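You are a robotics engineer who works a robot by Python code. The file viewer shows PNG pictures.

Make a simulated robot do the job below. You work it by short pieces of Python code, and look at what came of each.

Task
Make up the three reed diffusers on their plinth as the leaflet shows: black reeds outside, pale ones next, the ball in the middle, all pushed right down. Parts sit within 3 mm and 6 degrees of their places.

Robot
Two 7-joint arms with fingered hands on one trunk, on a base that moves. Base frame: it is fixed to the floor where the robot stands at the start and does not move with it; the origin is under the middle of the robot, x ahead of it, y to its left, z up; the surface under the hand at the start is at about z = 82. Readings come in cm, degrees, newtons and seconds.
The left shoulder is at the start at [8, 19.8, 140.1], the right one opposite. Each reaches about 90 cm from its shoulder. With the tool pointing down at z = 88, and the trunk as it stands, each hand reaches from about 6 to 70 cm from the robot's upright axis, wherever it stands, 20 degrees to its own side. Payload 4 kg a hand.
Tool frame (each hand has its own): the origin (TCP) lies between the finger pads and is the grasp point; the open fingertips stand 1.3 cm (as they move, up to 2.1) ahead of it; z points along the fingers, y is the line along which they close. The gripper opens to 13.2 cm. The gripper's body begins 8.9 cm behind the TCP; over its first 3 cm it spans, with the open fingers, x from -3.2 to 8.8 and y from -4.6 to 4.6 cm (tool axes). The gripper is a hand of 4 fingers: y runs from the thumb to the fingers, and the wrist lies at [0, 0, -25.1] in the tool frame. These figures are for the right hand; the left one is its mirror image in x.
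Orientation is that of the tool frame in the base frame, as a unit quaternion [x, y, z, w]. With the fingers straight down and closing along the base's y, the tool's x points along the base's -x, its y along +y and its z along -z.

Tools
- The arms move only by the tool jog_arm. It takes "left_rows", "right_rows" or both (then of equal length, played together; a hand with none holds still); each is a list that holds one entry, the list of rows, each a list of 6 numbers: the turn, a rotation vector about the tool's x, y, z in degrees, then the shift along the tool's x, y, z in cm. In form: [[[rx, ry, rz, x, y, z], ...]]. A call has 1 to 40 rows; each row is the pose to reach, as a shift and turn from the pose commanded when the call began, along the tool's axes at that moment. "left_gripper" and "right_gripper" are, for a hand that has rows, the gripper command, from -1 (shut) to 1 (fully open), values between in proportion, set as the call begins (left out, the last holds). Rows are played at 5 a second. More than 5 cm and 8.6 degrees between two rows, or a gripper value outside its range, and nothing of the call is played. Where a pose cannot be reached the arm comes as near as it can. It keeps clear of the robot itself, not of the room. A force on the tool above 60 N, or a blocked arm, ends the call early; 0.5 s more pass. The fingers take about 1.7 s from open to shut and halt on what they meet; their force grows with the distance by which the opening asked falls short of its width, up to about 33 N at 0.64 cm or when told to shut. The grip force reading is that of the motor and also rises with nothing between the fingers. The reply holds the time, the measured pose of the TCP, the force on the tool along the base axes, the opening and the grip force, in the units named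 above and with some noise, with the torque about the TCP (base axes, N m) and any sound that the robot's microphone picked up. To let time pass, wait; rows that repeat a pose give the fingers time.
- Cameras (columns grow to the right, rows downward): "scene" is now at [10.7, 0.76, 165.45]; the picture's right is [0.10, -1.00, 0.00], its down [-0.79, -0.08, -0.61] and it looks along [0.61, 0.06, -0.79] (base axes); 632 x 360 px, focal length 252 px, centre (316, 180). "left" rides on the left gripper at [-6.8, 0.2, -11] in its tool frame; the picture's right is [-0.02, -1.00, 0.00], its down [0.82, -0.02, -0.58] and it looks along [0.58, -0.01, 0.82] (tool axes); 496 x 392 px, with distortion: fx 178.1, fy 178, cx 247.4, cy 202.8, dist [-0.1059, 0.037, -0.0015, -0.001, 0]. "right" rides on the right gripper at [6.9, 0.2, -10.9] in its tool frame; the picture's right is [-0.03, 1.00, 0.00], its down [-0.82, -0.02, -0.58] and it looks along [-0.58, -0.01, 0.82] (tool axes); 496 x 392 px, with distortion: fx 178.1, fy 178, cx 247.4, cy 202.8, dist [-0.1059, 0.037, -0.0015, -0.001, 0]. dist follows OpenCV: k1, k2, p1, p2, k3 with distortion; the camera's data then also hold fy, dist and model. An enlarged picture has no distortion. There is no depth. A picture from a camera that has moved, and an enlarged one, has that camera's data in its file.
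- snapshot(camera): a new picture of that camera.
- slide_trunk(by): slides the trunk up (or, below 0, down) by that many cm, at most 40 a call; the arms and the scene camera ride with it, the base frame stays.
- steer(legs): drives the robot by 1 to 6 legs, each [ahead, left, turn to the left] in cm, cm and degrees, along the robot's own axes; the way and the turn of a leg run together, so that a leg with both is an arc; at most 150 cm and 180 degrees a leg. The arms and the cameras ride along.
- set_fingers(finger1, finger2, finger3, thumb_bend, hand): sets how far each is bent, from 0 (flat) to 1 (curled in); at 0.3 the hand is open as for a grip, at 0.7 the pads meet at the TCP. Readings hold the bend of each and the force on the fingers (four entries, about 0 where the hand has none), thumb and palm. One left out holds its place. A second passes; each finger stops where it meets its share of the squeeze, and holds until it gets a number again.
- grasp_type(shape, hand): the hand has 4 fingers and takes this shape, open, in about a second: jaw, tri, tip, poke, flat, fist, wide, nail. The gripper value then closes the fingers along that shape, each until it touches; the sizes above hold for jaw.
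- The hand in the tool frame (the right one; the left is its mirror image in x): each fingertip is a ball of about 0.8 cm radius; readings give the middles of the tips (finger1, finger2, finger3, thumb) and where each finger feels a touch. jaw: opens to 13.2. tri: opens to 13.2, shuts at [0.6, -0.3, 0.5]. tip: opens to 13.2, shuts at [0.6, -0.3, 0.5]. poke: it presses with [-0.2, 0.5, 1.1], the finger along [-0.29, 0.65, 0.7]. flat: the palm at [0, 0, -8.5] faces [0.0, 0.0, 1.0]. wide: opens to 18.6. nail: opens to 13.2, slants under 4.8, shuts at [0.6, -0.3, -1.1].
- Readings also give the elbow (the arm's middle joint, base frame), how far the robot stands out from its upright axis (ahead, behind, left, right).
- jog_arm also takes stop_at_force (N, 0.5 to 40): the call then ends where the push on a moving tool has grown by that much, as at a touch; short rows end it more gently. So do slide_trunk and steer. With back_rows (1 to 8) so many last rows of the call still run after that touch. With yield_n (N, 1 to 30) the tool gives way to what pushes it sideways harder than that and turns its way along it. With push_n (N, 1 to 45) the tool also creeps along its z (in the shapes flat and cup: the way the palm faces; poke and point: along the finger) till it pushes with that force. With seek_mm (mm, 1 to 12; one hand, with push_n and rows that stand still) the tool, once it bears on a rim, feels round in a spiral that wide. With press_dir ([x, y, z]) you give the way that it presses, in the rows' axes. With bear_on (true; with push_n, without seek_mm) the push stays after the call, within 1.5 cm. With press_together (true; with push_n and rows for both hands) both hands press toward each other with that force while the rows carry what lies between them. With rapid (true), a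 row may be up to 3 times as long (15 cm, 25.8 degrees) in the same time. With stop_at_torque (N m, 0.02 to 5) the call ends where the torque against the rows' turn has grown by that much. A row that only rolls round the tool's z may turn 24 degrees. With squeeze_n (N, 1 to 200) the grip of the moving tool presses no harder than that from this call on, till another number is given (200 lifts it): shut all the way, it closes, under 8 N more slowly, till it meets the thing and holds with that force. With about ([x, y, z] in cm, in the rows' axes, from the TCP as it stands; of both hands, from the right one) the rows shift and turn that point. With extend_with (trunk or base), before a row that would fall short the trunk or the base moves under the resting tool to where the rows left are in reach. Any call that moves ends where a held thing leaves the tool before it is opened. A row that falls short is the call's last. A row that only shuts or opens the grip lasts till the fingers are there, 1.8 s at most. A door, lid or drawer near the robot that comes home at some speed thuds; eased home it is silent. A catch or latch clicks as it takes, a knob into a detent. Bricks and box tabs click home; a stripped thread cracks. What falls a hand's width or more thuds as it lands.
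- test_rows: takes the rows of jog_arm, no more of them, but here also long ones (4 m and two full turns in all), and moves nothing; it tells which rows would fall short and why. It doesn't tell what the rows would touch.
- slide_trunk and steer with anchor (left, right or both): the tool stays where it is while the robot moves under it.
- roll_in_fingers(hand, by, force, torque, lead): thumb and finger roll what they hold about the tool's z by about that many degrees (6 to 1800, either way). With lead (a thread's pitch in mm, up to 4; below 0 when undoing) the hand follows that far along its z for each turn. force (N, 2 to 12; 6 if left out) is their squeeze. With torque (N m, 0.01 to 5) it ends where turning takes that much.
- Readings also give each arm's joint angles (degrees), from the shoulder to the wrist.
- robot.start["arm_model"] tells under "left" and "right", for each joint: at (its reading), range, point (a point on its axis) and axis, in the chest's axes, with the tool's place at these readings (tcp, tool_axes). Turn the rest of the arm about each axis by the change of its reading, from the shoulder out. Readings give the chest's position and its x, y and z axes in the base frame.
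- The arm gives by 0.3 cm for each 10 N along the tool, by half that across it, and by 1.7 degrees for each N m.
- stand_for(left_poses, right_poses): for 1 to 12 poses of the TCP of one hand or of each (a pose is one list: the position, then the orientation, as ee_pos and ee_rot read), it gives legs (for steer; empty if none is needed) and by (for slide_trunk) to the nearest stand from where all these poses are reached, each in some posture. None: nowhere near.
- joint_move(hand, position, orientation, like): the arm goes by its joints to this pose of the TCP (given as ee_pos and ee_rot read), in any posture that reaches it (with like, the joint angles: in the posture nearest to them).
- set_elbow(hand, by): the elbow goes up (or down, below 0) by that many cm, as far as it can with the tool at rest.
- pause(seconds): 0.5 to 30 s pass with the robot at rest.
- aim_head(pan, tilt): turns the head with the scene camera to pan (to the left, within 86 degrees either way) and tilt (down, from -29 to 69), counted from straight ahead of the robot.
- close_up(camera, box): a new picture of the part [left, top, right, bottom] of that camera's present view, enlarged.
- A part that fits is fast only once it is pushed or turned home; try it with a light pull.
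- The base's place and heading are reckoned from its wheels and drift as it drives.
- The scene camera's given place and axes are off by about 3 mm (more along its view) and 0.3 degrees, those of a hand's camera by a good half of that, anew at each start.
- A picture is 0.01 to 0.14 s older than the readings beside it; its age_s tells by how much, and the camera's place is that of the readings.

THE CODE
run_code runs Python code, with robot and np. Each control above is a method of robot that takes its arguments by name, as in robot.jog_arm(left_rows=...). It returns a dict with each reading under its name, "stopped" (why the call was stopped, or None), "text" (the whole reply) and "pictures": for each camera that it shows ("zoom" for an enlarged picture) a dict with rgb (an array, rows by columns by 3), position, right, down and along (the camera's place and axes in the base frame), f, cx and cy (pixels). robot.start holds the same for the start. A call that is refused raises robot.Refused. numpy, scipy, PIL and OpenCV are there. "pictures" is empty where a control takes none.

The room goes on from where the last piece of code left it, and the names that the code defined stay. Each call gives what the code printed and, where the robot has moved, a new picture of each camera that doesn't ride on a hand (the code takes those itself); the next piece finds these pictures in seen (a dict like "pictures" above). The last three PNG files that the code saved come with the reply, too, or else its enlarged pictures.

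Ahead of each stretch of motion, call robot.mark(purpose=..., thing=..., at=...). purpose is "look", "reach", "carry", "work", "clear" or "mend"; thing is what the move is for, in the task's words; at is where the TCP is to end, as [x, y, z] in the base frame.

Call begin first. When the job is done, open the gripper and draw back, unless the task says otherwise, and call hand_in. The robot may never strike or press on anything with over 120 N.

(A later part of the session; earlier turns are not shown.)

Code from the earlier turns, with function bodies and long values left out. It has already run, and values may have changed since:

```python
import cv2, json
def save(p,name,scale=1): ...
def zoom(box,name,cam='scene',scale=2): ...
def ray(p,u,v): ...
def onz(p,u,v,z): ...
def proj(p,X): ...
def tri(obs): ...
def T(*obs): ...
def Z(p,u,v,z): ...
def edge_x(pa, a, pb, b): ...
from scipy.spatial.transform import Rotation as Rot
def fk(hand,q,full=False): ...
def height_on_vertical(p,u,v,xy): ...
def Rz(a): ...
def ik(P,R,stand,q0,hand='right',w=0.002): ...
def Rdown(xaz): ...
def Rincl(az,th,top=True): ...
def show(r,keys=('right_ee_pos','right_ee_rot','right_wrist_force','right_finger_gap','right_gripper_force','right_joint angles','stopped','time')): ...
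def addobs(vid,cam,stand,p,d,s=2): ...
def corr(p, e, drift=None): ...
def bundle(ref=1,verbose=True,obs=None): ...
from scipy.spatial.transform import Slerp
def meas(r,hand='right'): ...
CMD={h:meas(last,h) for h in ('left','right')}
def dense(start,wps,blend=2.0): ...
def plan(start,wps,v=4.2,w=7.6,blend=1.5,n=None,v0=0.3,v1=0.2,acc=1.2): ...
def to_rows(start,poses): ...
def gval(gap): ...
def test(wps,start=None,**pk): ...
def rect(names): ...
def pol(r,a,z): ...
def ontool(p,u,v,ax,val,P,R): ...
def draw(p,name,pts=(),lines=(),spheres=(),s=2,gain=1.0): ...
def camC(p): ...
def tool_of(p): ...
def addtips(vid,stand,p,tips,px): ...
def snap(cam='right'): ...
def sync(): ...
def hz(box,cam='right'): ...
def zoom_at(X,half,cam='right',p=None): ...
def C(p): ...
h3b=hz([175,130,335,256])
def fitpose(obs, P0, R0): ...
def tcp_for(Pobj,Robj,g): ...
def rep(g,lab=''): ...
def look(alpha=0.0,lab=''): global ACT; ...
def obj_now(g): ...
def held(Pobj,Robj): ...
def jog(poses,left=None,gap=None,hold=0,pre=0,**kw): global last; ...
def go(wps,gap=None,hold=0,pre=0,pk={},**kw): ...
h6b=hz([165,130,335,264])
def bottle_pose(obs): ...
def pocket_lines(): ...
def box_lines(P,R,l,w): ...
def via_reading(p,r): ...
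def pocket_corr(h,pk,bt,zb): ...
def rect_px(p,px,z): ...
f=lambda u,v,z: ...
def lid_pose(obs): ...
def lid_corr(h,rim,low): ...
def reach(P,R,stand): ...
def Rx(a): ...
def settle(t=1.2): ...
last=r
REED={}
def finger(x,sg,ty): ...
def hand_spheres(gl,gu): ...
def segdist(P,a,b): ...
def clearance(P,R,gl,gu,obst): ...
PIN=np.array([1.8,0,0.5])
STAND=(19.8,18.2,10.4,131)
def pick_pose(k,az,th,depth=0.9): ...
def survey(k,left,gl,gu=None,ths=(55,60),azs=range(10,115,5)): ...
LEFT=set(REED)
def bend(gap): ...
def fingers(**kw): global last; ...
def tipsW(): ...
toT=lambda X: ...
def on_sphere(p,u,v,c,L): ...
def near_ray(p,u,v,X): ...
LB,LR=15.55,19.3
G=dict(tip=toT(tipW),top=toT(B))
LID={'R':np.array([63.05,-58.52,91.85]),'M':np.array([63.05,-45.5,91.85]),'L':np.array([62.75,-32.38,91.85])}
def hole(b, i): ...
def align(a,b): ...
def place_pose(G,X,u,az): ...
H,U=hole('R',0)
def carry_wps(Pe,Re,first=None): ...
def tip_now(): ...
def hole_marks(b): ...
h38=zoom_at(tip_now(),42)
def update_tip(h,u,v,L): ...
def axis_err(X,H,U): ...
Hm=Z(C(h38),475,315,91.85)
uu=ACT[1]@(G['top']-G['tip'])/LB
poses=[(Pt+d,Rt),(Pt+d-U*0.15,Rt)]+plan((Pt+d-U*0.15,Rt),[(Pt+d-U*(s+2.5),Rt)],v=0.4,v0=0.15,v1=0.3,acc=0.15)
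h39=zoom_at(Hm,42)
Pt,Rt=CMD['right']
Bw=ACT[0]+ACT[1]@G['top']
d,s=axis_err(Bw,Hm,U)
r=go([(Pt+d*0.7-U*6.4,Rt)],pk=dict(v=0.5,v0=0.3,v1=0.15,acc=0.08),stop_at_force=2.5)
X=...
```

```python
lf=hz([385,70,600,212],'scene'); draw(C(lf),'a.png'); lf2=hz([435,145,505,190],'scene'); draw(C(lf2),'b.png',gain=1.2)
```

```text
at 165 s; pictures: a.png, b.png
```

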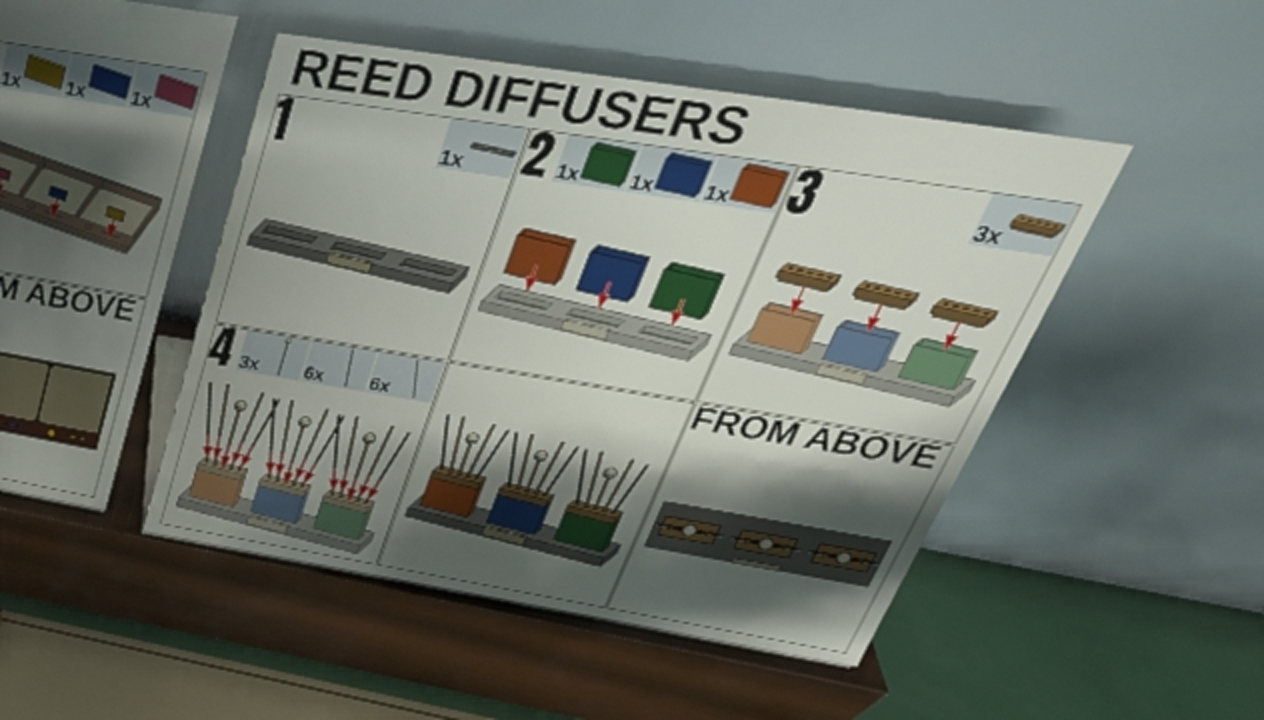

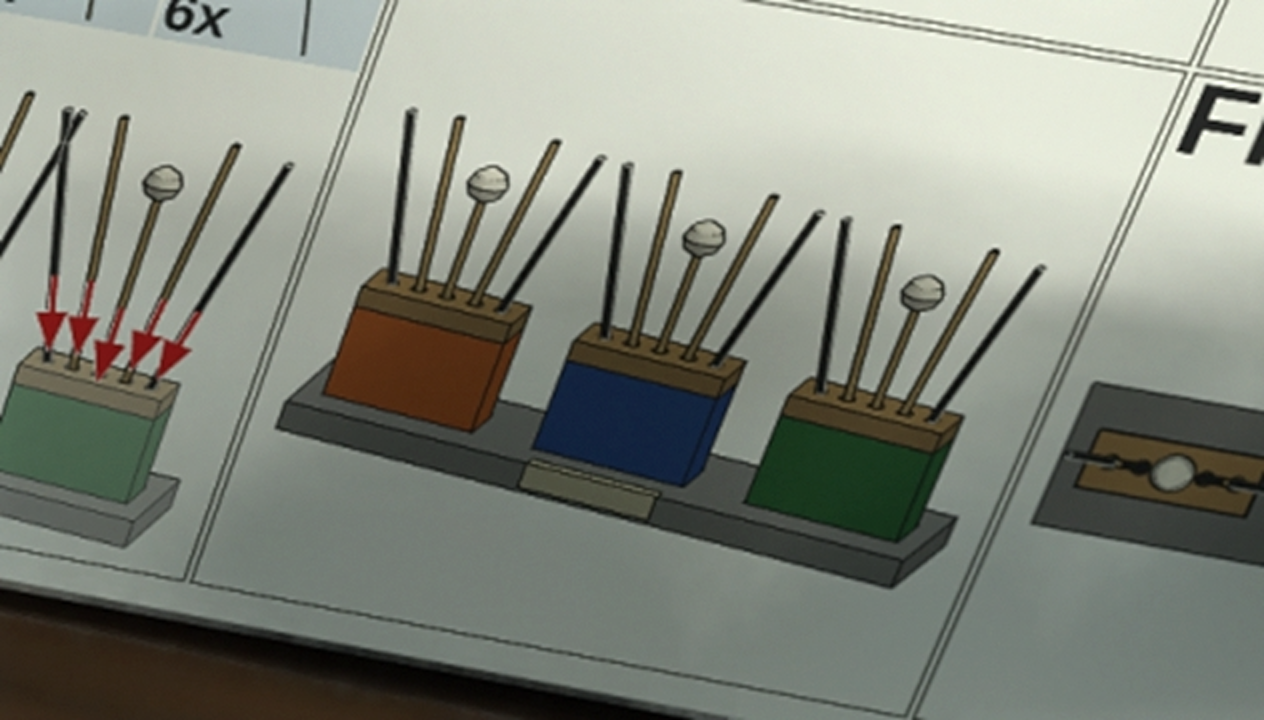

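```python
Hh=cv2.getPerspectiveTransform(np.float32([(277,33),(1133,146),(857,668),(142,534)]),np.float32([(0,1),(1,1),(1,0),(0,0)]))
def rq(u,v):
    o,d=ray(lf2,u/2,v/2); q=proj(lf,o+d*50)[0]*2; return cv2.perspectiveTransform(np.float32([[q]]),Hh)[0,0].astype(float)
for name,D in dict(blue=dict(TL=(573,340),BL=(533,448),TR=(727,377),BR=(684,487),hole=(662,349),ball=(704,238),ends=[((606,335),(628,166)),((634,343),(677,174)),((690,357),(774,198)),((716,362),(821,214))]),
                   green=dict(TL=(786,396),BL=(744,502),TR=(944,433),BR=(898,542),hole=(878,404),ball=(923,292),ends=[((821,389),(846,220)),((850,397),(896,228)),((906,411),(995,252)),((933,417),(1042,269))])).items():
    ev=(rq(*D['TL'])-rq(*D['BL'])+rq(*D['TR'])-rq(*D['BR']))/2/7.55; eh=(rq(*D['TR'])-rq(*D['TL'])+rq(*D['BR'])-rq(*D['BL']))/2/9.1
    M=np.linalg.inv(np.stack([eh,ev],1)); print(name,'ball',M@(rq(*D['ball'])-rq(*D['hole'])))
    for a,b in D['ends']:
        v=M@(rq(*b)-rq(*a)); print('  ',M@(rq(*a)-rq(*D['hole'])),v,np.degrees(np.arctan2(v[0],v[1])).round(1))
```

```text
blue ball [-0.02  7.49]
   [-3.32  0.01] [-2.22 10.74] -11.7
   [-1.64 -0.06] [-1.12 11.05] -5.8
   [ 1.68 -0.07] [ 1.21 11.03] 6.3
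   [3.19 0.02] [ 2.52 10.66] 13.3
green ball [-0.05  7.66]
   [-3.33  0.07] [-2.25 10.87] -11.7
   [-1.62  0.01] [-1.18 11.17] -6.0
   [ 1.62 -0.01] [ 1.2  11.18] 6.1
   [3.17 0.03] [ 2.44 10.79] 12.7
at 165 s; pictures: none, as the robot has not moved
```

```python
LB,LR=15.9,19.65; HA=[0,6.0,12.0]; HS=[0,1.65,3.3]; FLOOR=83.6
LID['R']=np.array([63.03,-58.57,91.85])
LEFT.discard((2,4))
PLACED={}
def final_reed(b,i):
    H,U=hole(b,i); base=H-U*(H[2]-FLOOR)/U[2]; return dict(kind='O' if i==0 else 'R',base=H,top=base+U*(LB if i==0 else LR))
PLACED[('R',0)]=final_reed('R',0)
order=[((2,3),'R',-1),((2,1),'R',1),((1,4),'R',-2),((1,3),'R',2),((2,2),'M',0),((1,2),'M',-1),((1,1),'M',1),((0,4),'M',-2),((1,0),'M',2),((2,0),'L',0),((0,3),'L',-1),((0,2),'L',1),((0,1),'L',-2),((0,0),'L',2)]
left=set(LEFT); placed=dict(PLACED)
for k,b,i in order:
    ballk=REED[k]['kind']=='O'; gp=3.0 if ballk else 1.6
    survey(k,left,gp,ths=(56,),azs=range(25,70,5)); left.discard(k)
    H,U=hole(b,i); L=LB if ballk else LR-0.9; Gn=dict(top=PIN,tip=PIN+L*np.array([np.cos(np.radians(56)),0,np.sin(np.radians(56))])); out=[]
    for az in range(-75,-20,10):
        cs=[];rs=[]
        for s in np.linspace(-(H[2]-FLOOR)/U[2],1.0,8):
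            P,R=place_pose(Gn,H+U*s,U,az); cs.append(clearance(P,R,gp,gp,placed)[0]); rs.append(reach(P,R,STAND))
        out.append('%d:%.1f/%.0f'%(az,min(cs),max(rs)))
    print('      place',b,i,' '.join(out)); placed[(b,i)]=final_reed(b,i)
```

```text
(2, 3) 56 25:0.8/52 30:0.8/52 35:0.9/52 40:1.0/52 45:0.8/52 50:0.5/52 55:0.2/52 60:-0.0/53 65:-0.2/53
      place R -1 -75:2.0/60 -65:1.8/60 -55:1.7/60 -45:1.5/60 -35:1.4/61 -25:1.3/63
(2, 1) 56 25:0.5/57 30:0.6/57 35:0.7/57 40:0.8/56 45:0.6/56 50:0.3/56 55:0.0/57 60:-0.2/57 65:-0.5/57
      place R 1 -75:1.9/51 -65:1.8/50 -55:1.7/50 -45:1.5/51 -35:1.4/52 -25:1.3/53
(1, 4) 56 25:0.8/46 30:0.8/46 35:0.8/45 40:0.5/45 45:0.2/46 50:-0.0/46 55:-0.2/46 60:-0.3/47 65:-0.3/47
      place R -2 -75:1.6/65 -65:1.2/65 -55:0.8/65 -45:0.3/66 -35:-0.1/67 -25:-0.6/69
(1, 3) 56 25:0.9/49 30:1.0/49 35:0.9/48 40:0.7/48 45:0.6/48 50:0.4/48 55:0.3/49 60:0.2/49 65:0.1/50
      place R 2 -75:0.6/47 -65:0.5/47 -55:0.5/47 -45:0.7/47 -35:0.6/48 -25:0.4/49
(2, 2) 56 25:-0.5/55 30:-0.2/55 35:0.2/55 40:0.3/55 45:0.3/55 50:0.0/55 55:-0.4/55 60:-0.7/55 65:-1.1/56
      place M 0 -75:3.2/45 -65:2.8/44 -55:2.6/44 -45:2.3/44 -35:1.9/45 -25:1.9/46
(1, 2) 56 25:1.2/51 30:1.0/51 35:0.9/51 40:0.8/51 45:0.7/51 50:0.6/51 55:0.4/51 60:0.3/51 65:0.3/52
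      place M -1 -75:0.7/49 -65:0.5/48 -55:0.6/48 -45:0.8/49 -35:1.0/49 -25:1.2/51
(1, 1) 56 25:1.1/55 30:1.0/54 35:0.8/54 40:0.7/54 45:0.5/54 50:0.4/54 55:0.3/54 60:0.2/54 65:0.2/55
      place M 1 -75:2.0/41 -65:1.8/40 -55:1.7/40 -45:1.5/40 -35:1.4/40 -25:1.3/41
(0, 4) 56 25:0.8/43 30:0.8/43 35:0.7/43 40:0.5/43 45:0.4/43 50:0.2/43 55:0.1/43 60:0.1/43 65:0.1/44
      place M -2 -75:0.3/54 -65:0.0/54 -55:-0.1/54 -45:-0.1/54 -35:-0.1/55 -25:-0.5/56
(1, 0) 56 25:2.3/58 30:2.0/57 35:1.7/57 40:1.4/57 45:1.1/57 50:0.9/57 55:0.7/57 60:0.5/57 65:0.5/57
      place M 2 -75:0.6/38 -65:0.5/37 -55:0.5/37 -45:0.7/36 -35:0.7/37 -25:0.4/37
(2, 0) 56 25:0.2/61 30:0.2/61 35:0.6/60 40:0.7/60 45:0.7/60 50:0.9/60 55:1.4/60 60:2.2/60 65:2.7/61
      place L 0 -75:3.3/36 -65:2.9/35 -55:2.7/34 -45:2.4/34 -35:2.0/34 -25:1.9/35
(0, 3) 56 25:1.2/46 30:1.5/45 35:1.4/45 40:1.2/45 45:1.1/45 50:1.0/45 55:0.9/45 60:0.8/45 65:0.7/46
      place L -1 -75:0.9/39 -65:0.6/38 -55:0.6/37 -45:0.7/37 -35:0.9/38 -25:1.1/39
(0, 2) 56 25:1.1/49 30:1.0/48 35:0.9/48 40:0.7/48 45:0.6/48 50:0.4/47 55:0.3/48 60:0.2/48 65:0.2/48
      place L 1 -75:2.0/33 -65:1.8/32 -55:1.7/31 -45:1.5/30 -35:1.4/30 -25:1.3/31
(0, 1) 56 25:1.2/52 30:1.0/51 35:0.9/51 40:0.7/51 45:0.6/50 50:0.5/50 55:0.3/50 60:0.2/51 65:0.2/51
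      place L -2 -75:0.5/43 -65:0.1/43 -55:0.0/42 -45:-0.1/43 -35:-0.1/43 -25:-0.5/44
(0, 0) 56 25:9.0/55 30:9.0/55 35:9.0/54 40:9.0/54 45:9.0/53 50:9.0/53 55:9.0/53 60:9.0/53 65:9.0/54
      place L 2 -75:0.6/32 -65:0.5/30 -55:0.5/29 -45:0.7/28 -35:0.7/27 -25:0.4/28
at 165 s; pictures: none, as the robot has not moved
```

```python
def return_wps(Pk,Rk,rise=4.5,hover=2.5):
    Pt,Rt=CMD['right']; sl=Slerp([0,1],Rot.from_matrix([Rt,Rk])); Rm=lambda t: sl(t).as_matrix()
    z1=max(Pt[2]+rise,107.5); ym=(Pt[1]+Pk[1])/2
    return [(np.r_[Pt[:2]+[0.2,0.5],z1],Rt),([76,-8,z1+1],Rm(0.55)),(np.r_[Pk[0]-1,Pk[1]-8,max(Pk[2]+hover+2,108)],Rm(0.97)),(Pk+[0,0,hover+0.8],Rk),(Pk+[0,0,hover],Rk)]
KEY=(2,3); Pk,Rk=pick_pose(KEY,38,56); wps=return_wps(Pk,Rk)
robot.mark(purpose='reach',thing='pale reed',at=Pk.tolist())
r=go(wps,gap=3.0,pre=2,hold=1,pk=dict(blend=1.0)); settle(); look(0,'hover'); print(r['right_shape'],r['right_fingertips'])
def reed_lines(keys=None): return [[REED[k]['base'],REED[k]['top']] for k in (keys or LEFT)]
h40=zoom_at(REED[KEY]['top'],60); draw(C(h40),'a.png',gain=1.4,pts=[REED[k]['top'] for k in LEFT])
```

```text
t 172.8 rows 33 pos [ 81.74  40.96 106.06] F [0.3, -0.4, 0.9] gap 2.77 fing [0.0, 0.1, 0.0, 0.0, 0.1, 0.1] q [-29, 18, 63, 39, 32, -104, -56] chest 129.93 
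actual [ 81.61  40.95 106.22] minus cmd [-0.12 -0.08  0.4 ] [ 0.22 -0.12 -0.  ]
tip [[1.76, 2.37, 0.59], [-1.76, 2.27, 0.58], [-1.74, -2.23, 0.55], [1.8, -2.27, 0.6]]
at 173 s; pictures: scene, a.png
```

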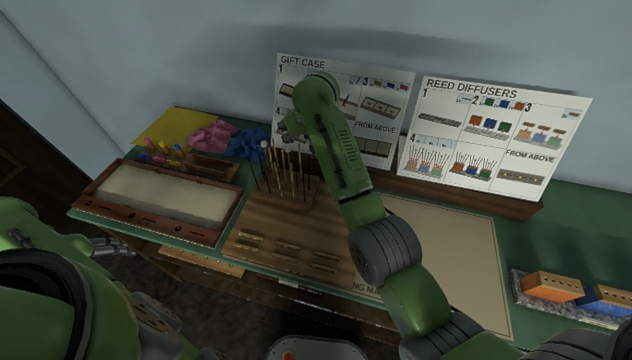

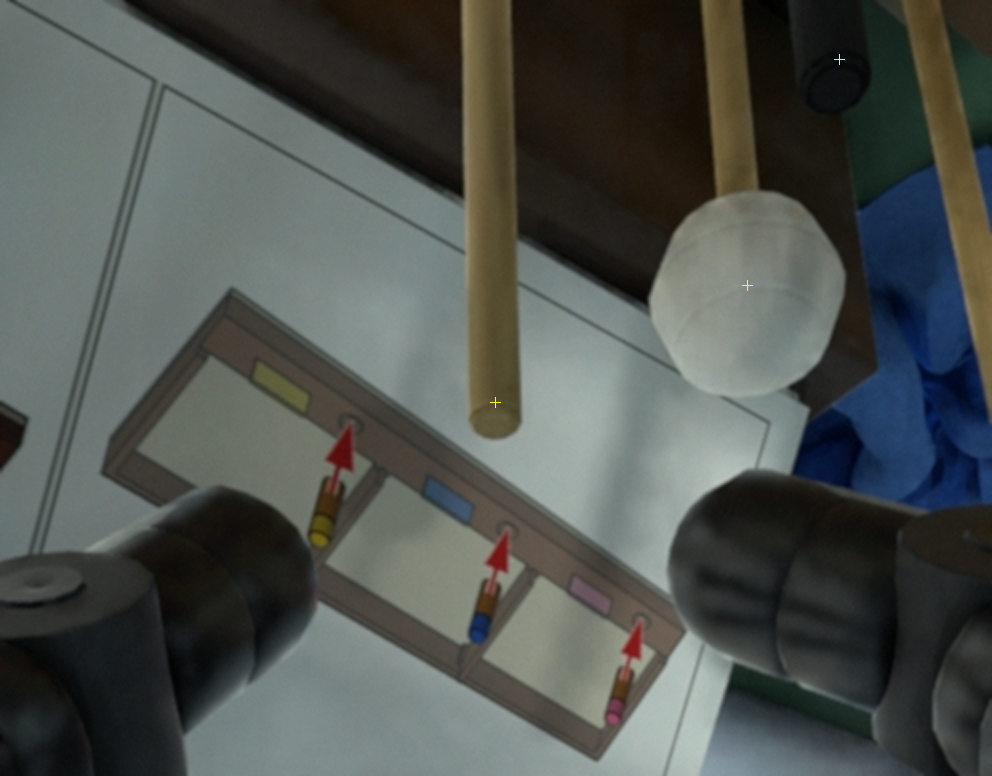

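```python
Pt,Rt=CMD['right']; off=np.array([-0.05,-0.07,0.2])
r=go([(Pk-off,Rk)],gap=1.7,pk=dict(v=0.9,acc=0.4),hold=1); settle(); look(0,'around'); print(r['right_fingertips'])
def pin_view(name='a.png',gain=1.5):
    h=hz([205,125,290,192]); tw=tipsW(); u=np.array([0,0,1.]); M=(tw[0]+tw[3])/2
    draw(C(h),name,gain=gain,spheres=[(tw[0],0.8),(tw[3],0.8)],pts=[M,M+u*0.9]); return h
h41=pin_view(); print(REED[KEY]['top'],ACT[0]+ACT[1]@PIN)
```

```text
t 174.3 rows 6 pos [ 81.63  41.21 103.32] F [-0.2, -0.3, 0.2] gap 1.58 fing [0.0, 0.0, 0.0, 0.1, 0.1, 0.0] q [-29, 16, 61, 40, 30, -100, -58] chest 129.93 
actual [ 81.66  41.05 103.35] minus cmd [-0.11 -0.04  0.23] [ 0.14  0.05 -0.08]
[[1.87, 1.56, 0.56], [-1.76, 1.67, 0.57], [-1.76, -1.58, 0.6], [1.68, -1.77, 0.6]]
[ 80.78  40.29 102.8 ] [ 80.7   40.31 101.92]
at 174 s; pictures: scene, a.png
```

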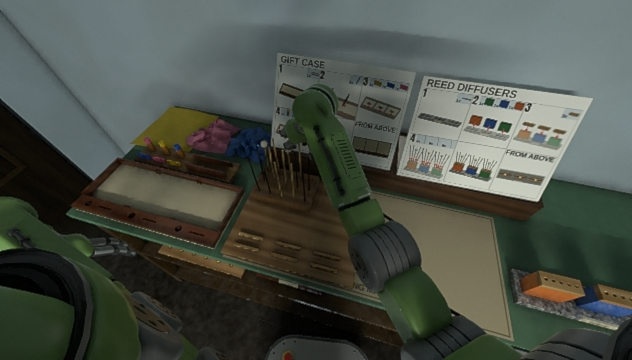

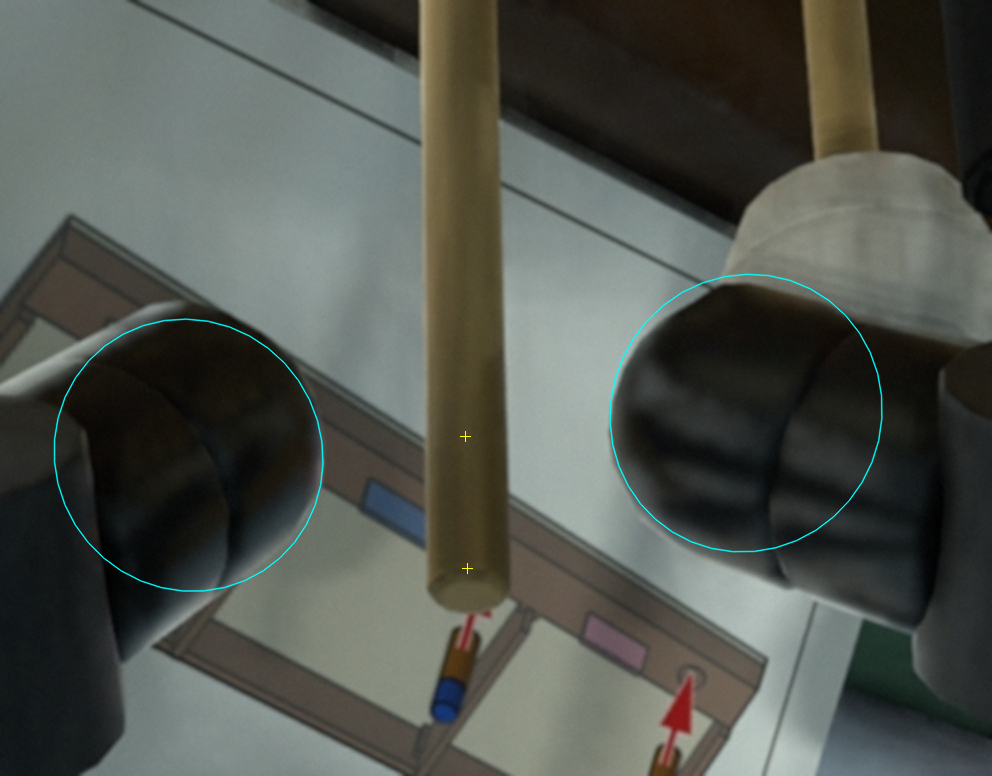

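```python
r=jog([CMD['right']],gap=0.0,squeeze_n=8); settle(); look(0,'pinched'); print(r['right_fingertips'],r['right_gripper_force'],[l for l in r['text'].split('\n') if 'touch' in l])
h42=pin_view(); h42b=hz([190,10,310,105]); draw(C(h42b),'b.png',gain=1.7)
```

```text
t 175.4 rows 1 pos [ 81.65  41.2  103.31] F [0.3, -0.2, -0.2] gap 0.0 fing [3.8, 0.1, 0.1, 0.0, 3.7, 0.1] q [-29, 16, 61, 40, 30, -100, -58] chest 129.93 
actual [ 81.68  41.05 103.34] minus cmd [-0.09 -0.05  0.22] [ 0.13  0.06 -0.09]
[[1.83, 0.93, 0.63], [-1.74, 0.52, 0.61], [-1.87, -0.69, 0.45], [1.77, -0.67, 0.57]] 7.8 ['right_touch: [[1.74, 0.4, 0.6], -, -, [1.68, -0.11, 0.59]]']
at 175 s; pictures: scene, a.png, b.png
```

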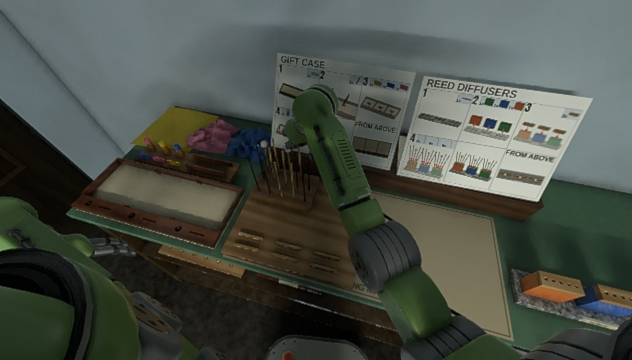

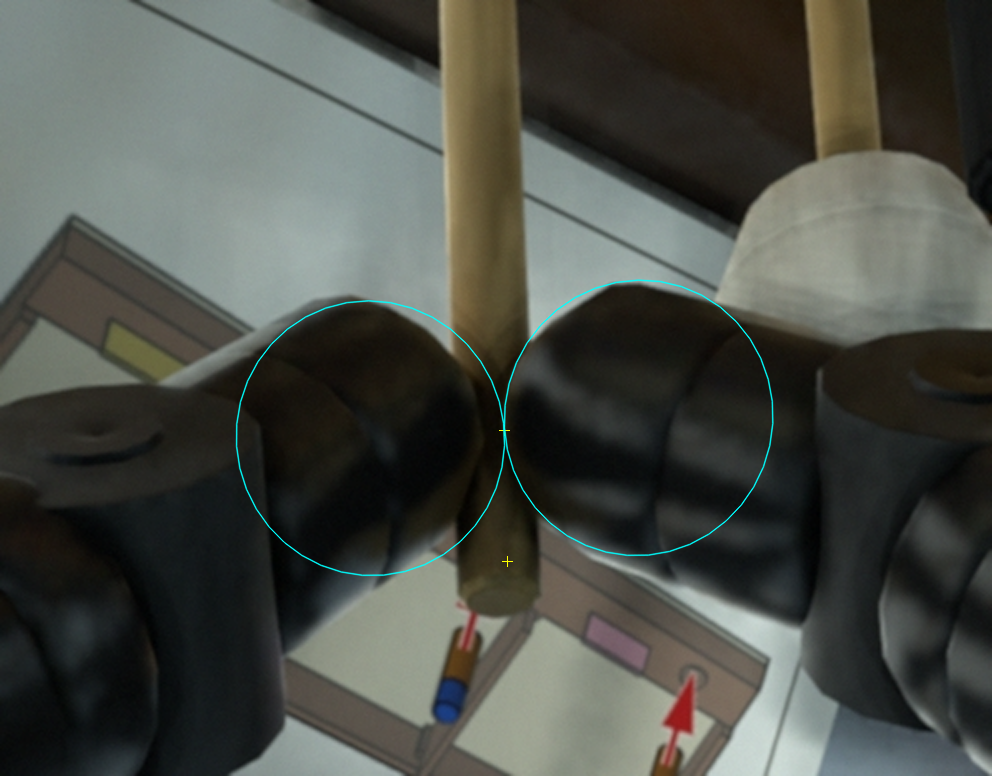

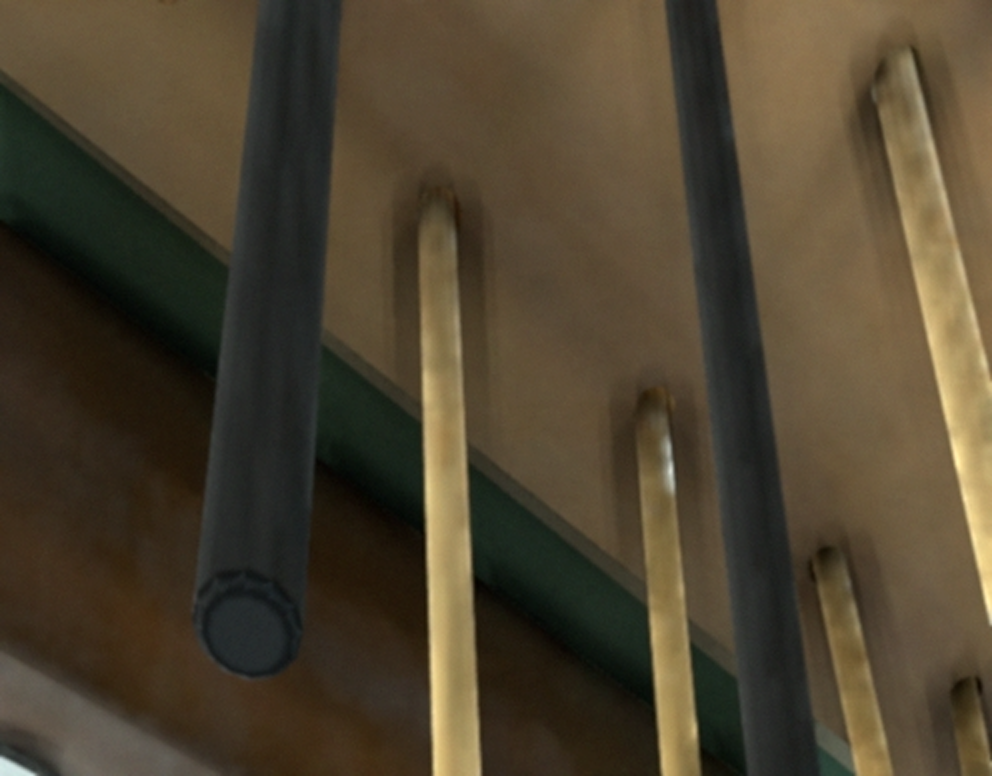

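```python
import re
def touch_mid():
    l=[l for l in last['text'].split('\n') if l.startswith('right_touch')]
    pts=[np.array(json.loads(m)) for m in re.findall(r'\[-?[\d.]+, -?[\d.]+, -?[\d.]+\]',l[0])] if l else []
    return np.mean(pts,0) if pts else None
def grasp_model(h,u,v,key):
    # reed line through pinch centre and its base in the block; top from pixel
    tm=touch_mid(); tt=(np.array(last['right_fingertips'][0])+np.array(last['right_fingertips'][3]))/2
    c=0.5*tm+0.5*tt if tm is not None else tt
    M=ACT[0]+ACT[1]@c; b=REED[key]['base']+np.array([0.1,0,0]); ax=(M-b)/np.linalg.norm(M-b)
    o,d=ray(C(h),u/2,v/2); t=np.linalg.lstsq(np.stack([ax,-d],1),o-M,rcond=None)[0]; top=o+t[1]*d
    L=LB if REED[key]['kind']=='O' else LR
    if REED[key]['kind']=='O': top=near_ray(C(h),u,v,M)
    ax=(top-b)/np.linalg.norm(top-b)
    print('touch',tm,'tips',tt,'top',top,'over pinch',round((top-M)@ax,2),'lean',np.degrees(ax[:2]))
    return dict(top=ACT[1].T@(top-ACT[0]),tip=ACT[1].T@(top-L*ax-ACT[0]),L=L)
def plan_about(off,wps,**pk):
    s=CMD['right']; ps=plan((s[0]+s[1]@off,s[1]),wps,**pk); return [(P-R@off,R) for P,R in ps]
def segseg(a,b,c,d):
    return segdist(a+np.linspace(0,1,60)[:,None]*(b-a),c,d).min()
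def check(poses,G=None,gp=0.3,skip=None):
    ob={**{k:REED[k] for k in LEFT if k!=skip},**PLACED}; prev=CMD['right']; ch=(9,);cr=(9,)
    for n,(P,R) in enumerate(poses):
        for t in (0.25,0.5,0.75,1):
            Pi=prev[0]*(1-t)+P*t; Ri=Slerp([0,1],Rot.from_matrix([prev[1],R]))(t).as_matrix()
            near={k:o for k,o in ob.items() if np.linalg.norm(o['top'][:2]-Pi[:2])<20}
            if near:
                c=clearance(Pi,Ri,gp,gp,near); ch=min(ch,(c[0],n,str(c[1:])))
                if G is not None:
                    a,b=Pi+Ri@G['tip'],Pi+Ri@G['top']
                    for k,o in near.items():
                        dd=segseg(a,b,o['base'],o['top'])-0.5
                        if o['kind']=='O': dd=min(dd,segdist(o['top'][None],a,b)[0]-1.4)
                        cr=min(cr,(round(dd,2),n,str(k)))
        prev=(P,R)
    t=robot.test_rows(right_rows=[to_rows(CMD['right'],poses)])['text'].split('\n')[0]
    print(len(poses),'rows; hand',ch,'reed',cr,t); return ch[0],cr[0],t.startswith('every')
OFFP=np.array([0.15,-0.1,-0.15])
def carry_plan(G,b,i,az,lane=None,hover=1.0,tilt=None):
    H,U=hole(b,i); U0=U if tilt is None else Rx(-np.sign(i)*tilt)@np.array([0,0,1.])
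    Pe,Re=place_pose(G,H+U0*hover,U0,az); Pe=Pe-OFFP
    Pt,Rt=CMD['right']; T0=Pt+Rt@G['tip']; ax=Rt@(G['top']-G['tip'])/G['L']; Te=Pe+Re@G['tip']
    sl=Slerp([0,1],Rot.from_matrix([Rt,Re])); Rm=lambda t: sl(t).as_matrix()
    T1=T0+ax*5.0; wps=[(T1,Rt)]
    if lane is not None: wps.append((np.r_[lane[0],lane[1],T1[2]+0.7],Rt))
    x0=T1[0] if lane is None else lane[0]
    y0=min(T1[1]-6,30); wps+=[(np.r_[x0,y0,T1[2]+2.0],Rm(0.05)),(np.r_[min(x0,76),max(-8,Te[1]+24),94.5],Rm(0.6)),(Te+[5,3,1.3],Rm(0.98)),(Te+[1.2,0,0.9],Re),(Te,Re)]
    return plan_about(G['tip'],wps,blend=0.6,v=4.0,acc=0.9),Pe
G=grasp_model(h42,499,592,KEY); LEFT.discard(KEY)
poses,Pe=carry_plan(G,'R',-1,-62); c=check(poses,G)
```

```text
touch [1.71 0.15 0.59] tips [1.8  0.13 0.6 ] top [ 80.76  40.43 102.91] over pinch 1.04 lean [0.35 0.78]
33 rows; hand (np.float64(1.1), 0, "((1, 3), 'lo1_1')") reed (np.float64(0.88), 31, "('R', 0)") every row is in reach
at 175 s; pictures: scene
```

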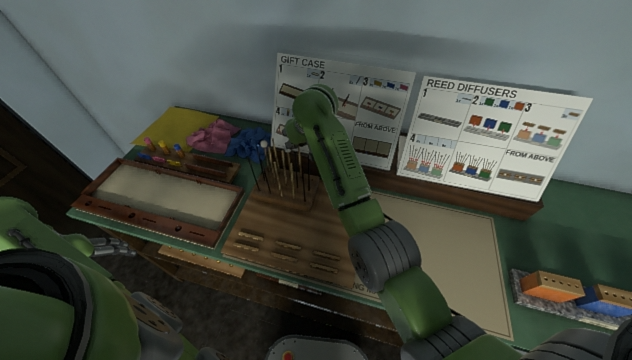

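```python
def plan_from(start,off,wps,**pk):
    ps=plan((start[0]+start[1]@off,start[1]),wps,**pk); return [(P-R@off,R) for P,R in ps]
def carry_plan(G,b,i,az,lane=None,hover=1.0,tilt=None,xm=76):
    H,U=hole(b,i); U0=U if tilt is None else Rx(-np.sign(i)*tilt)@np.array([0,0,1.])
    Pe,Re=place_pose(G,H+U0*hover,U0,az); Pe=Pe-OFFP
    Pt,Rt=CMD['right']; T0=Pt+Rt@G['tip']; ax=Rt@(G['top']-G['tip'])/G['L']; Te=Pe+Re@G['tip']
    sl=Slerp([0,1],Rot.from_matrix([Rt,Re])); Rm=lambda t: sl(t).as_matrix()
    lift=[(Pt+ax*s,Rt) for s in (0.5,1.6,3.1,4.6)]; T1=T0+ax*4.6; wps=[(T1+ax*1.2,Rt)]
    if lane is not None: wps.append((np.r_[lane[0],lane[1],T1[2]+1.5],Rt))
    x0=T1[0] if lane is None else lane[0]
    y0=min(T1[1]-6,30); wps+=[(np.r_[x0,y0,T1[2]+2.5],Rm(0.05)),(np.r_[xm,max(-8,Te[1]+24),94.5],Rm(0.6)),(Te+[5,3,1.3],Rm(0.98)),(Te+[1.2,0,0.9],Re),(Te,Re)]
    return lift+plan_from(lift[-1],G['tip'],wps,blend=0.6,v=4.2,acc=0.9,v0=1.3),Pe
def hover_look(b,i,name='a.png'):
    settle(); look(0,'over'); H,U=hole(b,i); h=zoom_at((tip_now()+H)/2,42); draw(C(h),name,gain=1.4,pts=[tip_now()])
    ht=hz([205,125,290,192]); draw(C(ht),'b.png',gain=1.5,pts=[ACT[0]+ACT[1]@G['top']],s=1); print(last['right_fingertips'],touch_mid(),'tip',tip_now()); return h,ht
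poses,Pe=carry_plan(G,'R',-1,-62); c=check(poses,G)
robot.mark(purpose='carry',thing='pale reed',at=Pe.tolist())
if min(c[:2])>0.4 and c[2]:
    r=jog(poses,hold=2); hh,ht=hover_look('R',-1)
```

```text
34 rows; hand (np.float64(1.08), 0, "((1, 3), 'lo1_1')") reed (np.float64(0.88), 32, "('R', 0)") every row is in reach
t 183.6 rows 36 pos [ 63.59 -63.25 112.73] F [-0.7, -0.3, 0.4] gap 0.0 fing [0.0, 0.1, 0.0, 0.0, 0.0, 0.0] q [75, 53, 41, 23, 38, -106, -57] chest 129.54 
actual [ 63.55 -63.39 112.74] minus cmd [ 0.23 -0.06 -0.13] [ 0.33 -0.1   0.16]
[[1.75, 0.57, 0.53], [-1.83, 0.38, 0.44], [-1.82, -0.65, 0.4], [1.8, -0.34, 0.5]] None tip [ 63.13 -60.17  92.88]
at 184 s; pictures: scene, a.png, b.png
```

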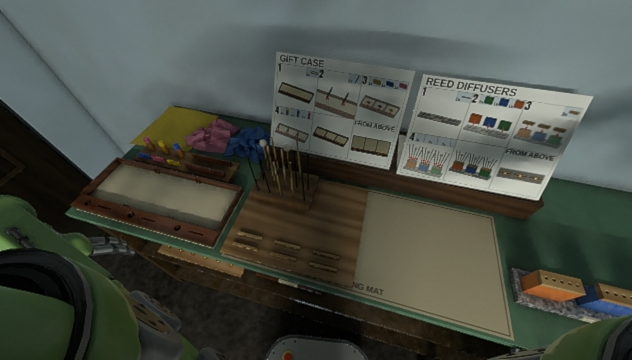

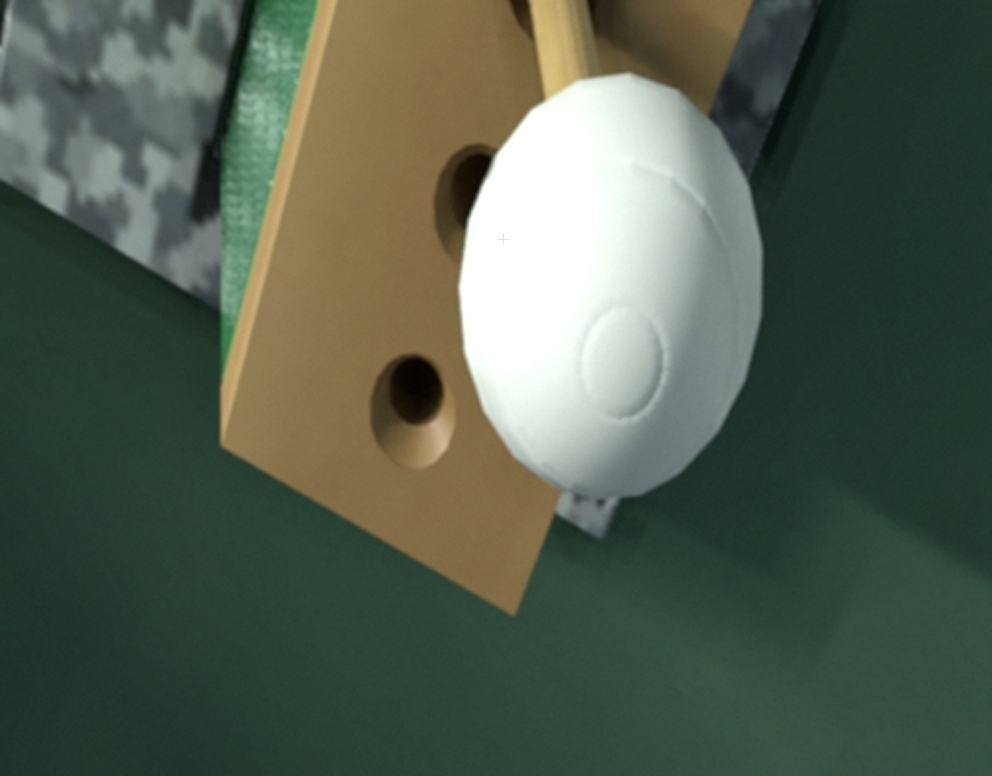

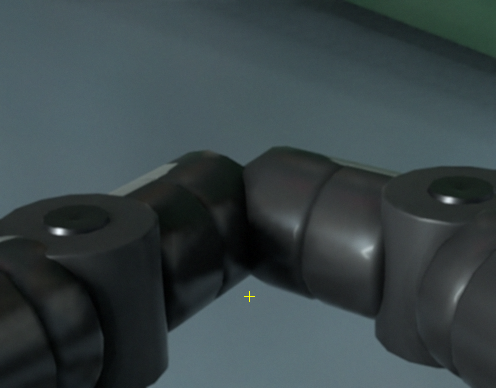

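```python
print(last['text'][-500:])
sA=hz([230,135,345,200],'scene'); draw(C(sA),'a.png',gain=1.6,pts=[REED[k]['top'] for k in REED]); sB=hz([280,150,560,310],'scene'); draw(C(sB),'b.png',gain=1.4)
```

```text
0.38, 0.44], [-1.82, -0.65, 0.4], [1.8, -0.34, 0.5]]
right_joint angles: [74.9, 52.9, 40.6, 23.4, 38.2, -106.4, -56.9]
right_elbow: [43.97, -26.81, 124.18]
right joints allow a turn about the tool's z of: [230.0, -120.0]
trunk travel left (down, up): [-70.9, 13.1]
robot x, y, heading: [19.98, 18.12, 10.5]
stands out: [33.5, 27.5, 64.4, 91.2]
chest position: [19.89, 17.94, 129.54]
chest axes: [[0.9837, 0.1801, -0.001], [-0.1801, 0.9837, 0.001], [0.0012, -0.0008, 1.0]]
head pan, tilt: [5.5, 52.2]
at 184 s; pictures: a.png, b.png
```

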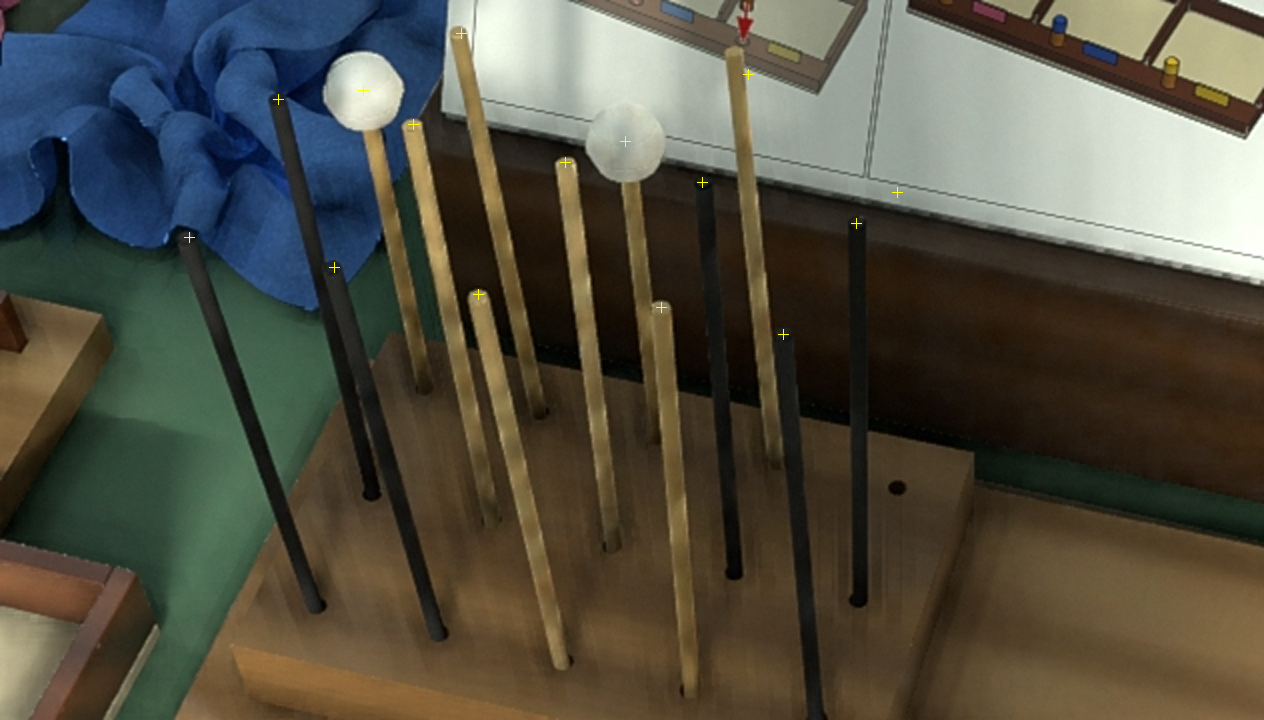

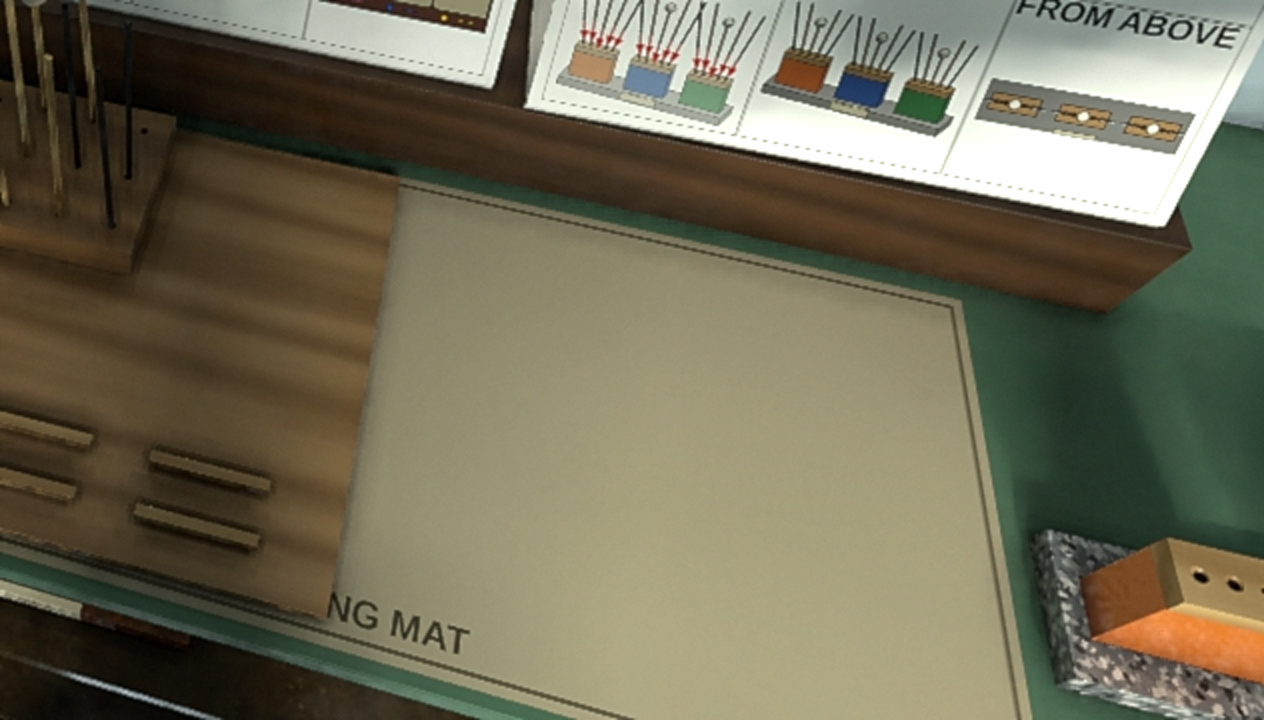

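```python
LEFT.add(KEY); REED[KEY]['top']=Z(C(sA),734,51,102.8); print(REED[KEY]['top'])
OFFK=np.array([-0.07,-0.03,0.2])
Pk,Rk=pick_pose(KEY,38,58,depth=1.1); print(clearance(Pk,Rk,1.6,1.6,{k:REED[k] for k in LEFT if k!=KEY}))
Pt,Rt=CMD['right']; wps=return_wps(Pk-OFFK,Rk,rise=0.3)[1:]; wps=[(Pt+[3,4,0.5],Rt)]+wps
robot.mark(purpose='mend',thing='pale reed',at=Pk.tolist())
poses=plan(CMD['right'],wps,blend=1.0); poses+=plan(poses[-1],[(Pk-OFFK,Rk)],v=0.9,acc=0.4); c=check(poses,None,1.6,KEY)
if c[0]>0.3 and c[2]:
    r=jog(poses,gap=1.7,hold=1); settle(); look(0,'around'); print(r['right_fingertips']); h41=pin_view(); print(REED[KEY]['top'],ACT[0]+ACT[1]@PIN)
```

```text
[ 81.56  40.96 102.8 ]
(np.float64(0.96), (1, 2), 'lo1_1')
35 rows; hand (np.float64(0.87), 34, "((1, 2), 'lo1_1')") reed (9,) every row is in reach
t 191.6 rows 36 pos [ 82.68  41.72 102.94] F [-0.3, 0.2, 0.1] gap 1.6 fing [0.0, 0.1, 0.1, 0.0, 0.0, 0.0] q [-29, 24, 51, 43, 32, -104, -56] chest 129.22 
actual [ 82.64  41.8  103.  ] minus cmd [0.08 0.09 0.12] [ 0.02 -0.18 -0.18]
[[1.81, 1.67, 0.46], [-1.82, 1.6, 0.56], [-1.75, -1.59, 0.49], [1.78, -1.57, 0.5]]
[ 81.56  40.96 102.8 ] [ 81.64  41.03 101.62]
at 192 s; pictures: scene, a.png
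```

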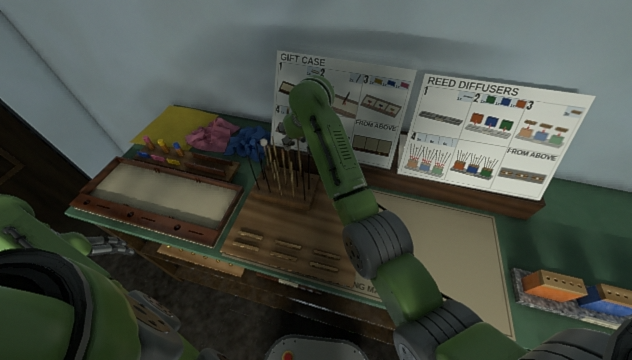

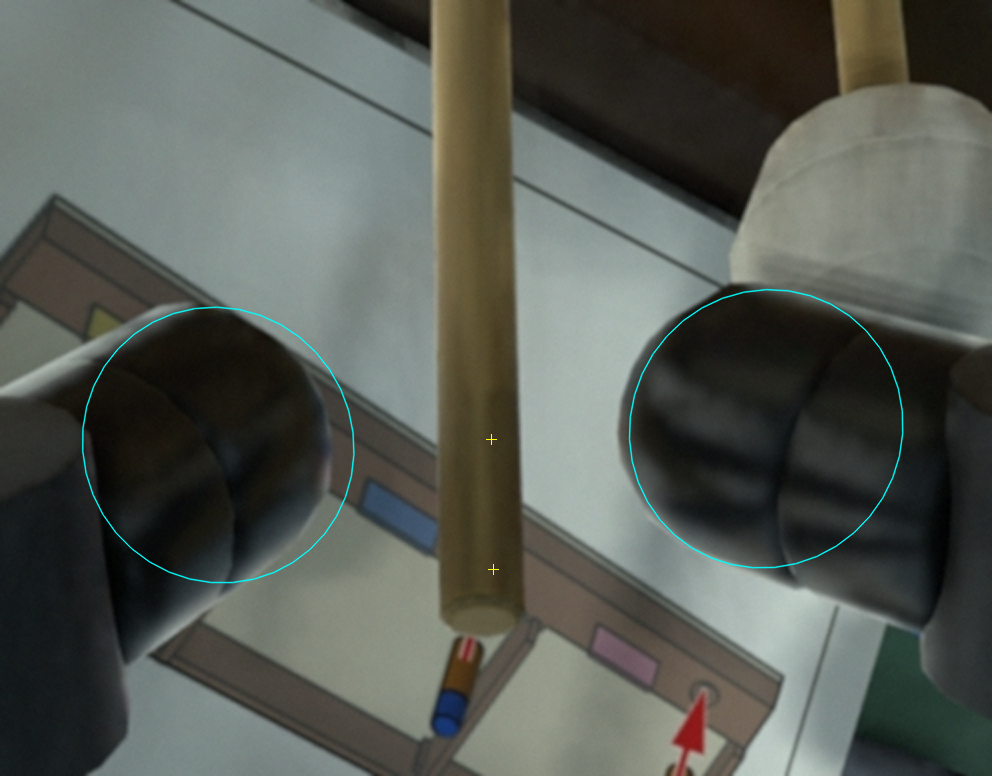

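```python
def pinfo():
    print('tips',last['right_fingertips'][0],last['right_fingertips'][3],'ff',last['right_finger forces'],'grip',last['right_gripper_force'],'gap',last['right_finger_gap'],[l for l in last['text'].split('\n') if l.startswith('right_touch')])
r=jog([CMD['right']],gap=0.2,squeeze_n=4); pinfo(); settle(); look(0,'pinched'); h42=pin_view('a.png')
last=robot.pause(seconds=2.0); pinfo(); h43=pin_view('b.png')
```

```text
t 192.7 rows 1 pos [ 82.64  41.69 102.96] F [0.8, 0.0, -0.6] gap 0.01 fing [3.8, 0.0, 0.1, 0.0, 3.8, 0.0] q [-29, 24, 51, 44, 32, -104, -56] chest 129.22 
tips [1.77, 0.94, 0.55] [1.77, -0.81, 0.51] ff [3.8, 0.0, 0.1, 0.0, 3.8, 0.0] grip 4.3 gap 0.01 ['right_touch: [[1.73, 0.33, 0.58], -, -, [1.79, -0.22, 0.54]]']
actual [ 82.58  41.78 103.02] minus cmd [0.03 0.07 0.14] [ 0.02 -0.16 -0.18]
tips [1.77, 0.94, 0.55] [1.77, -0.81, 0.51] ff [4.4, 0.0, 0.0, 0.1, 4.4, 0.0] grip 3.9 gap 0.01 ['right_touch: [[1.75, 0.25, 0.67], -, -, [1.8, -0.25, 0.51]]']
at 195 s; pictures: scene, a.png, b.png
```

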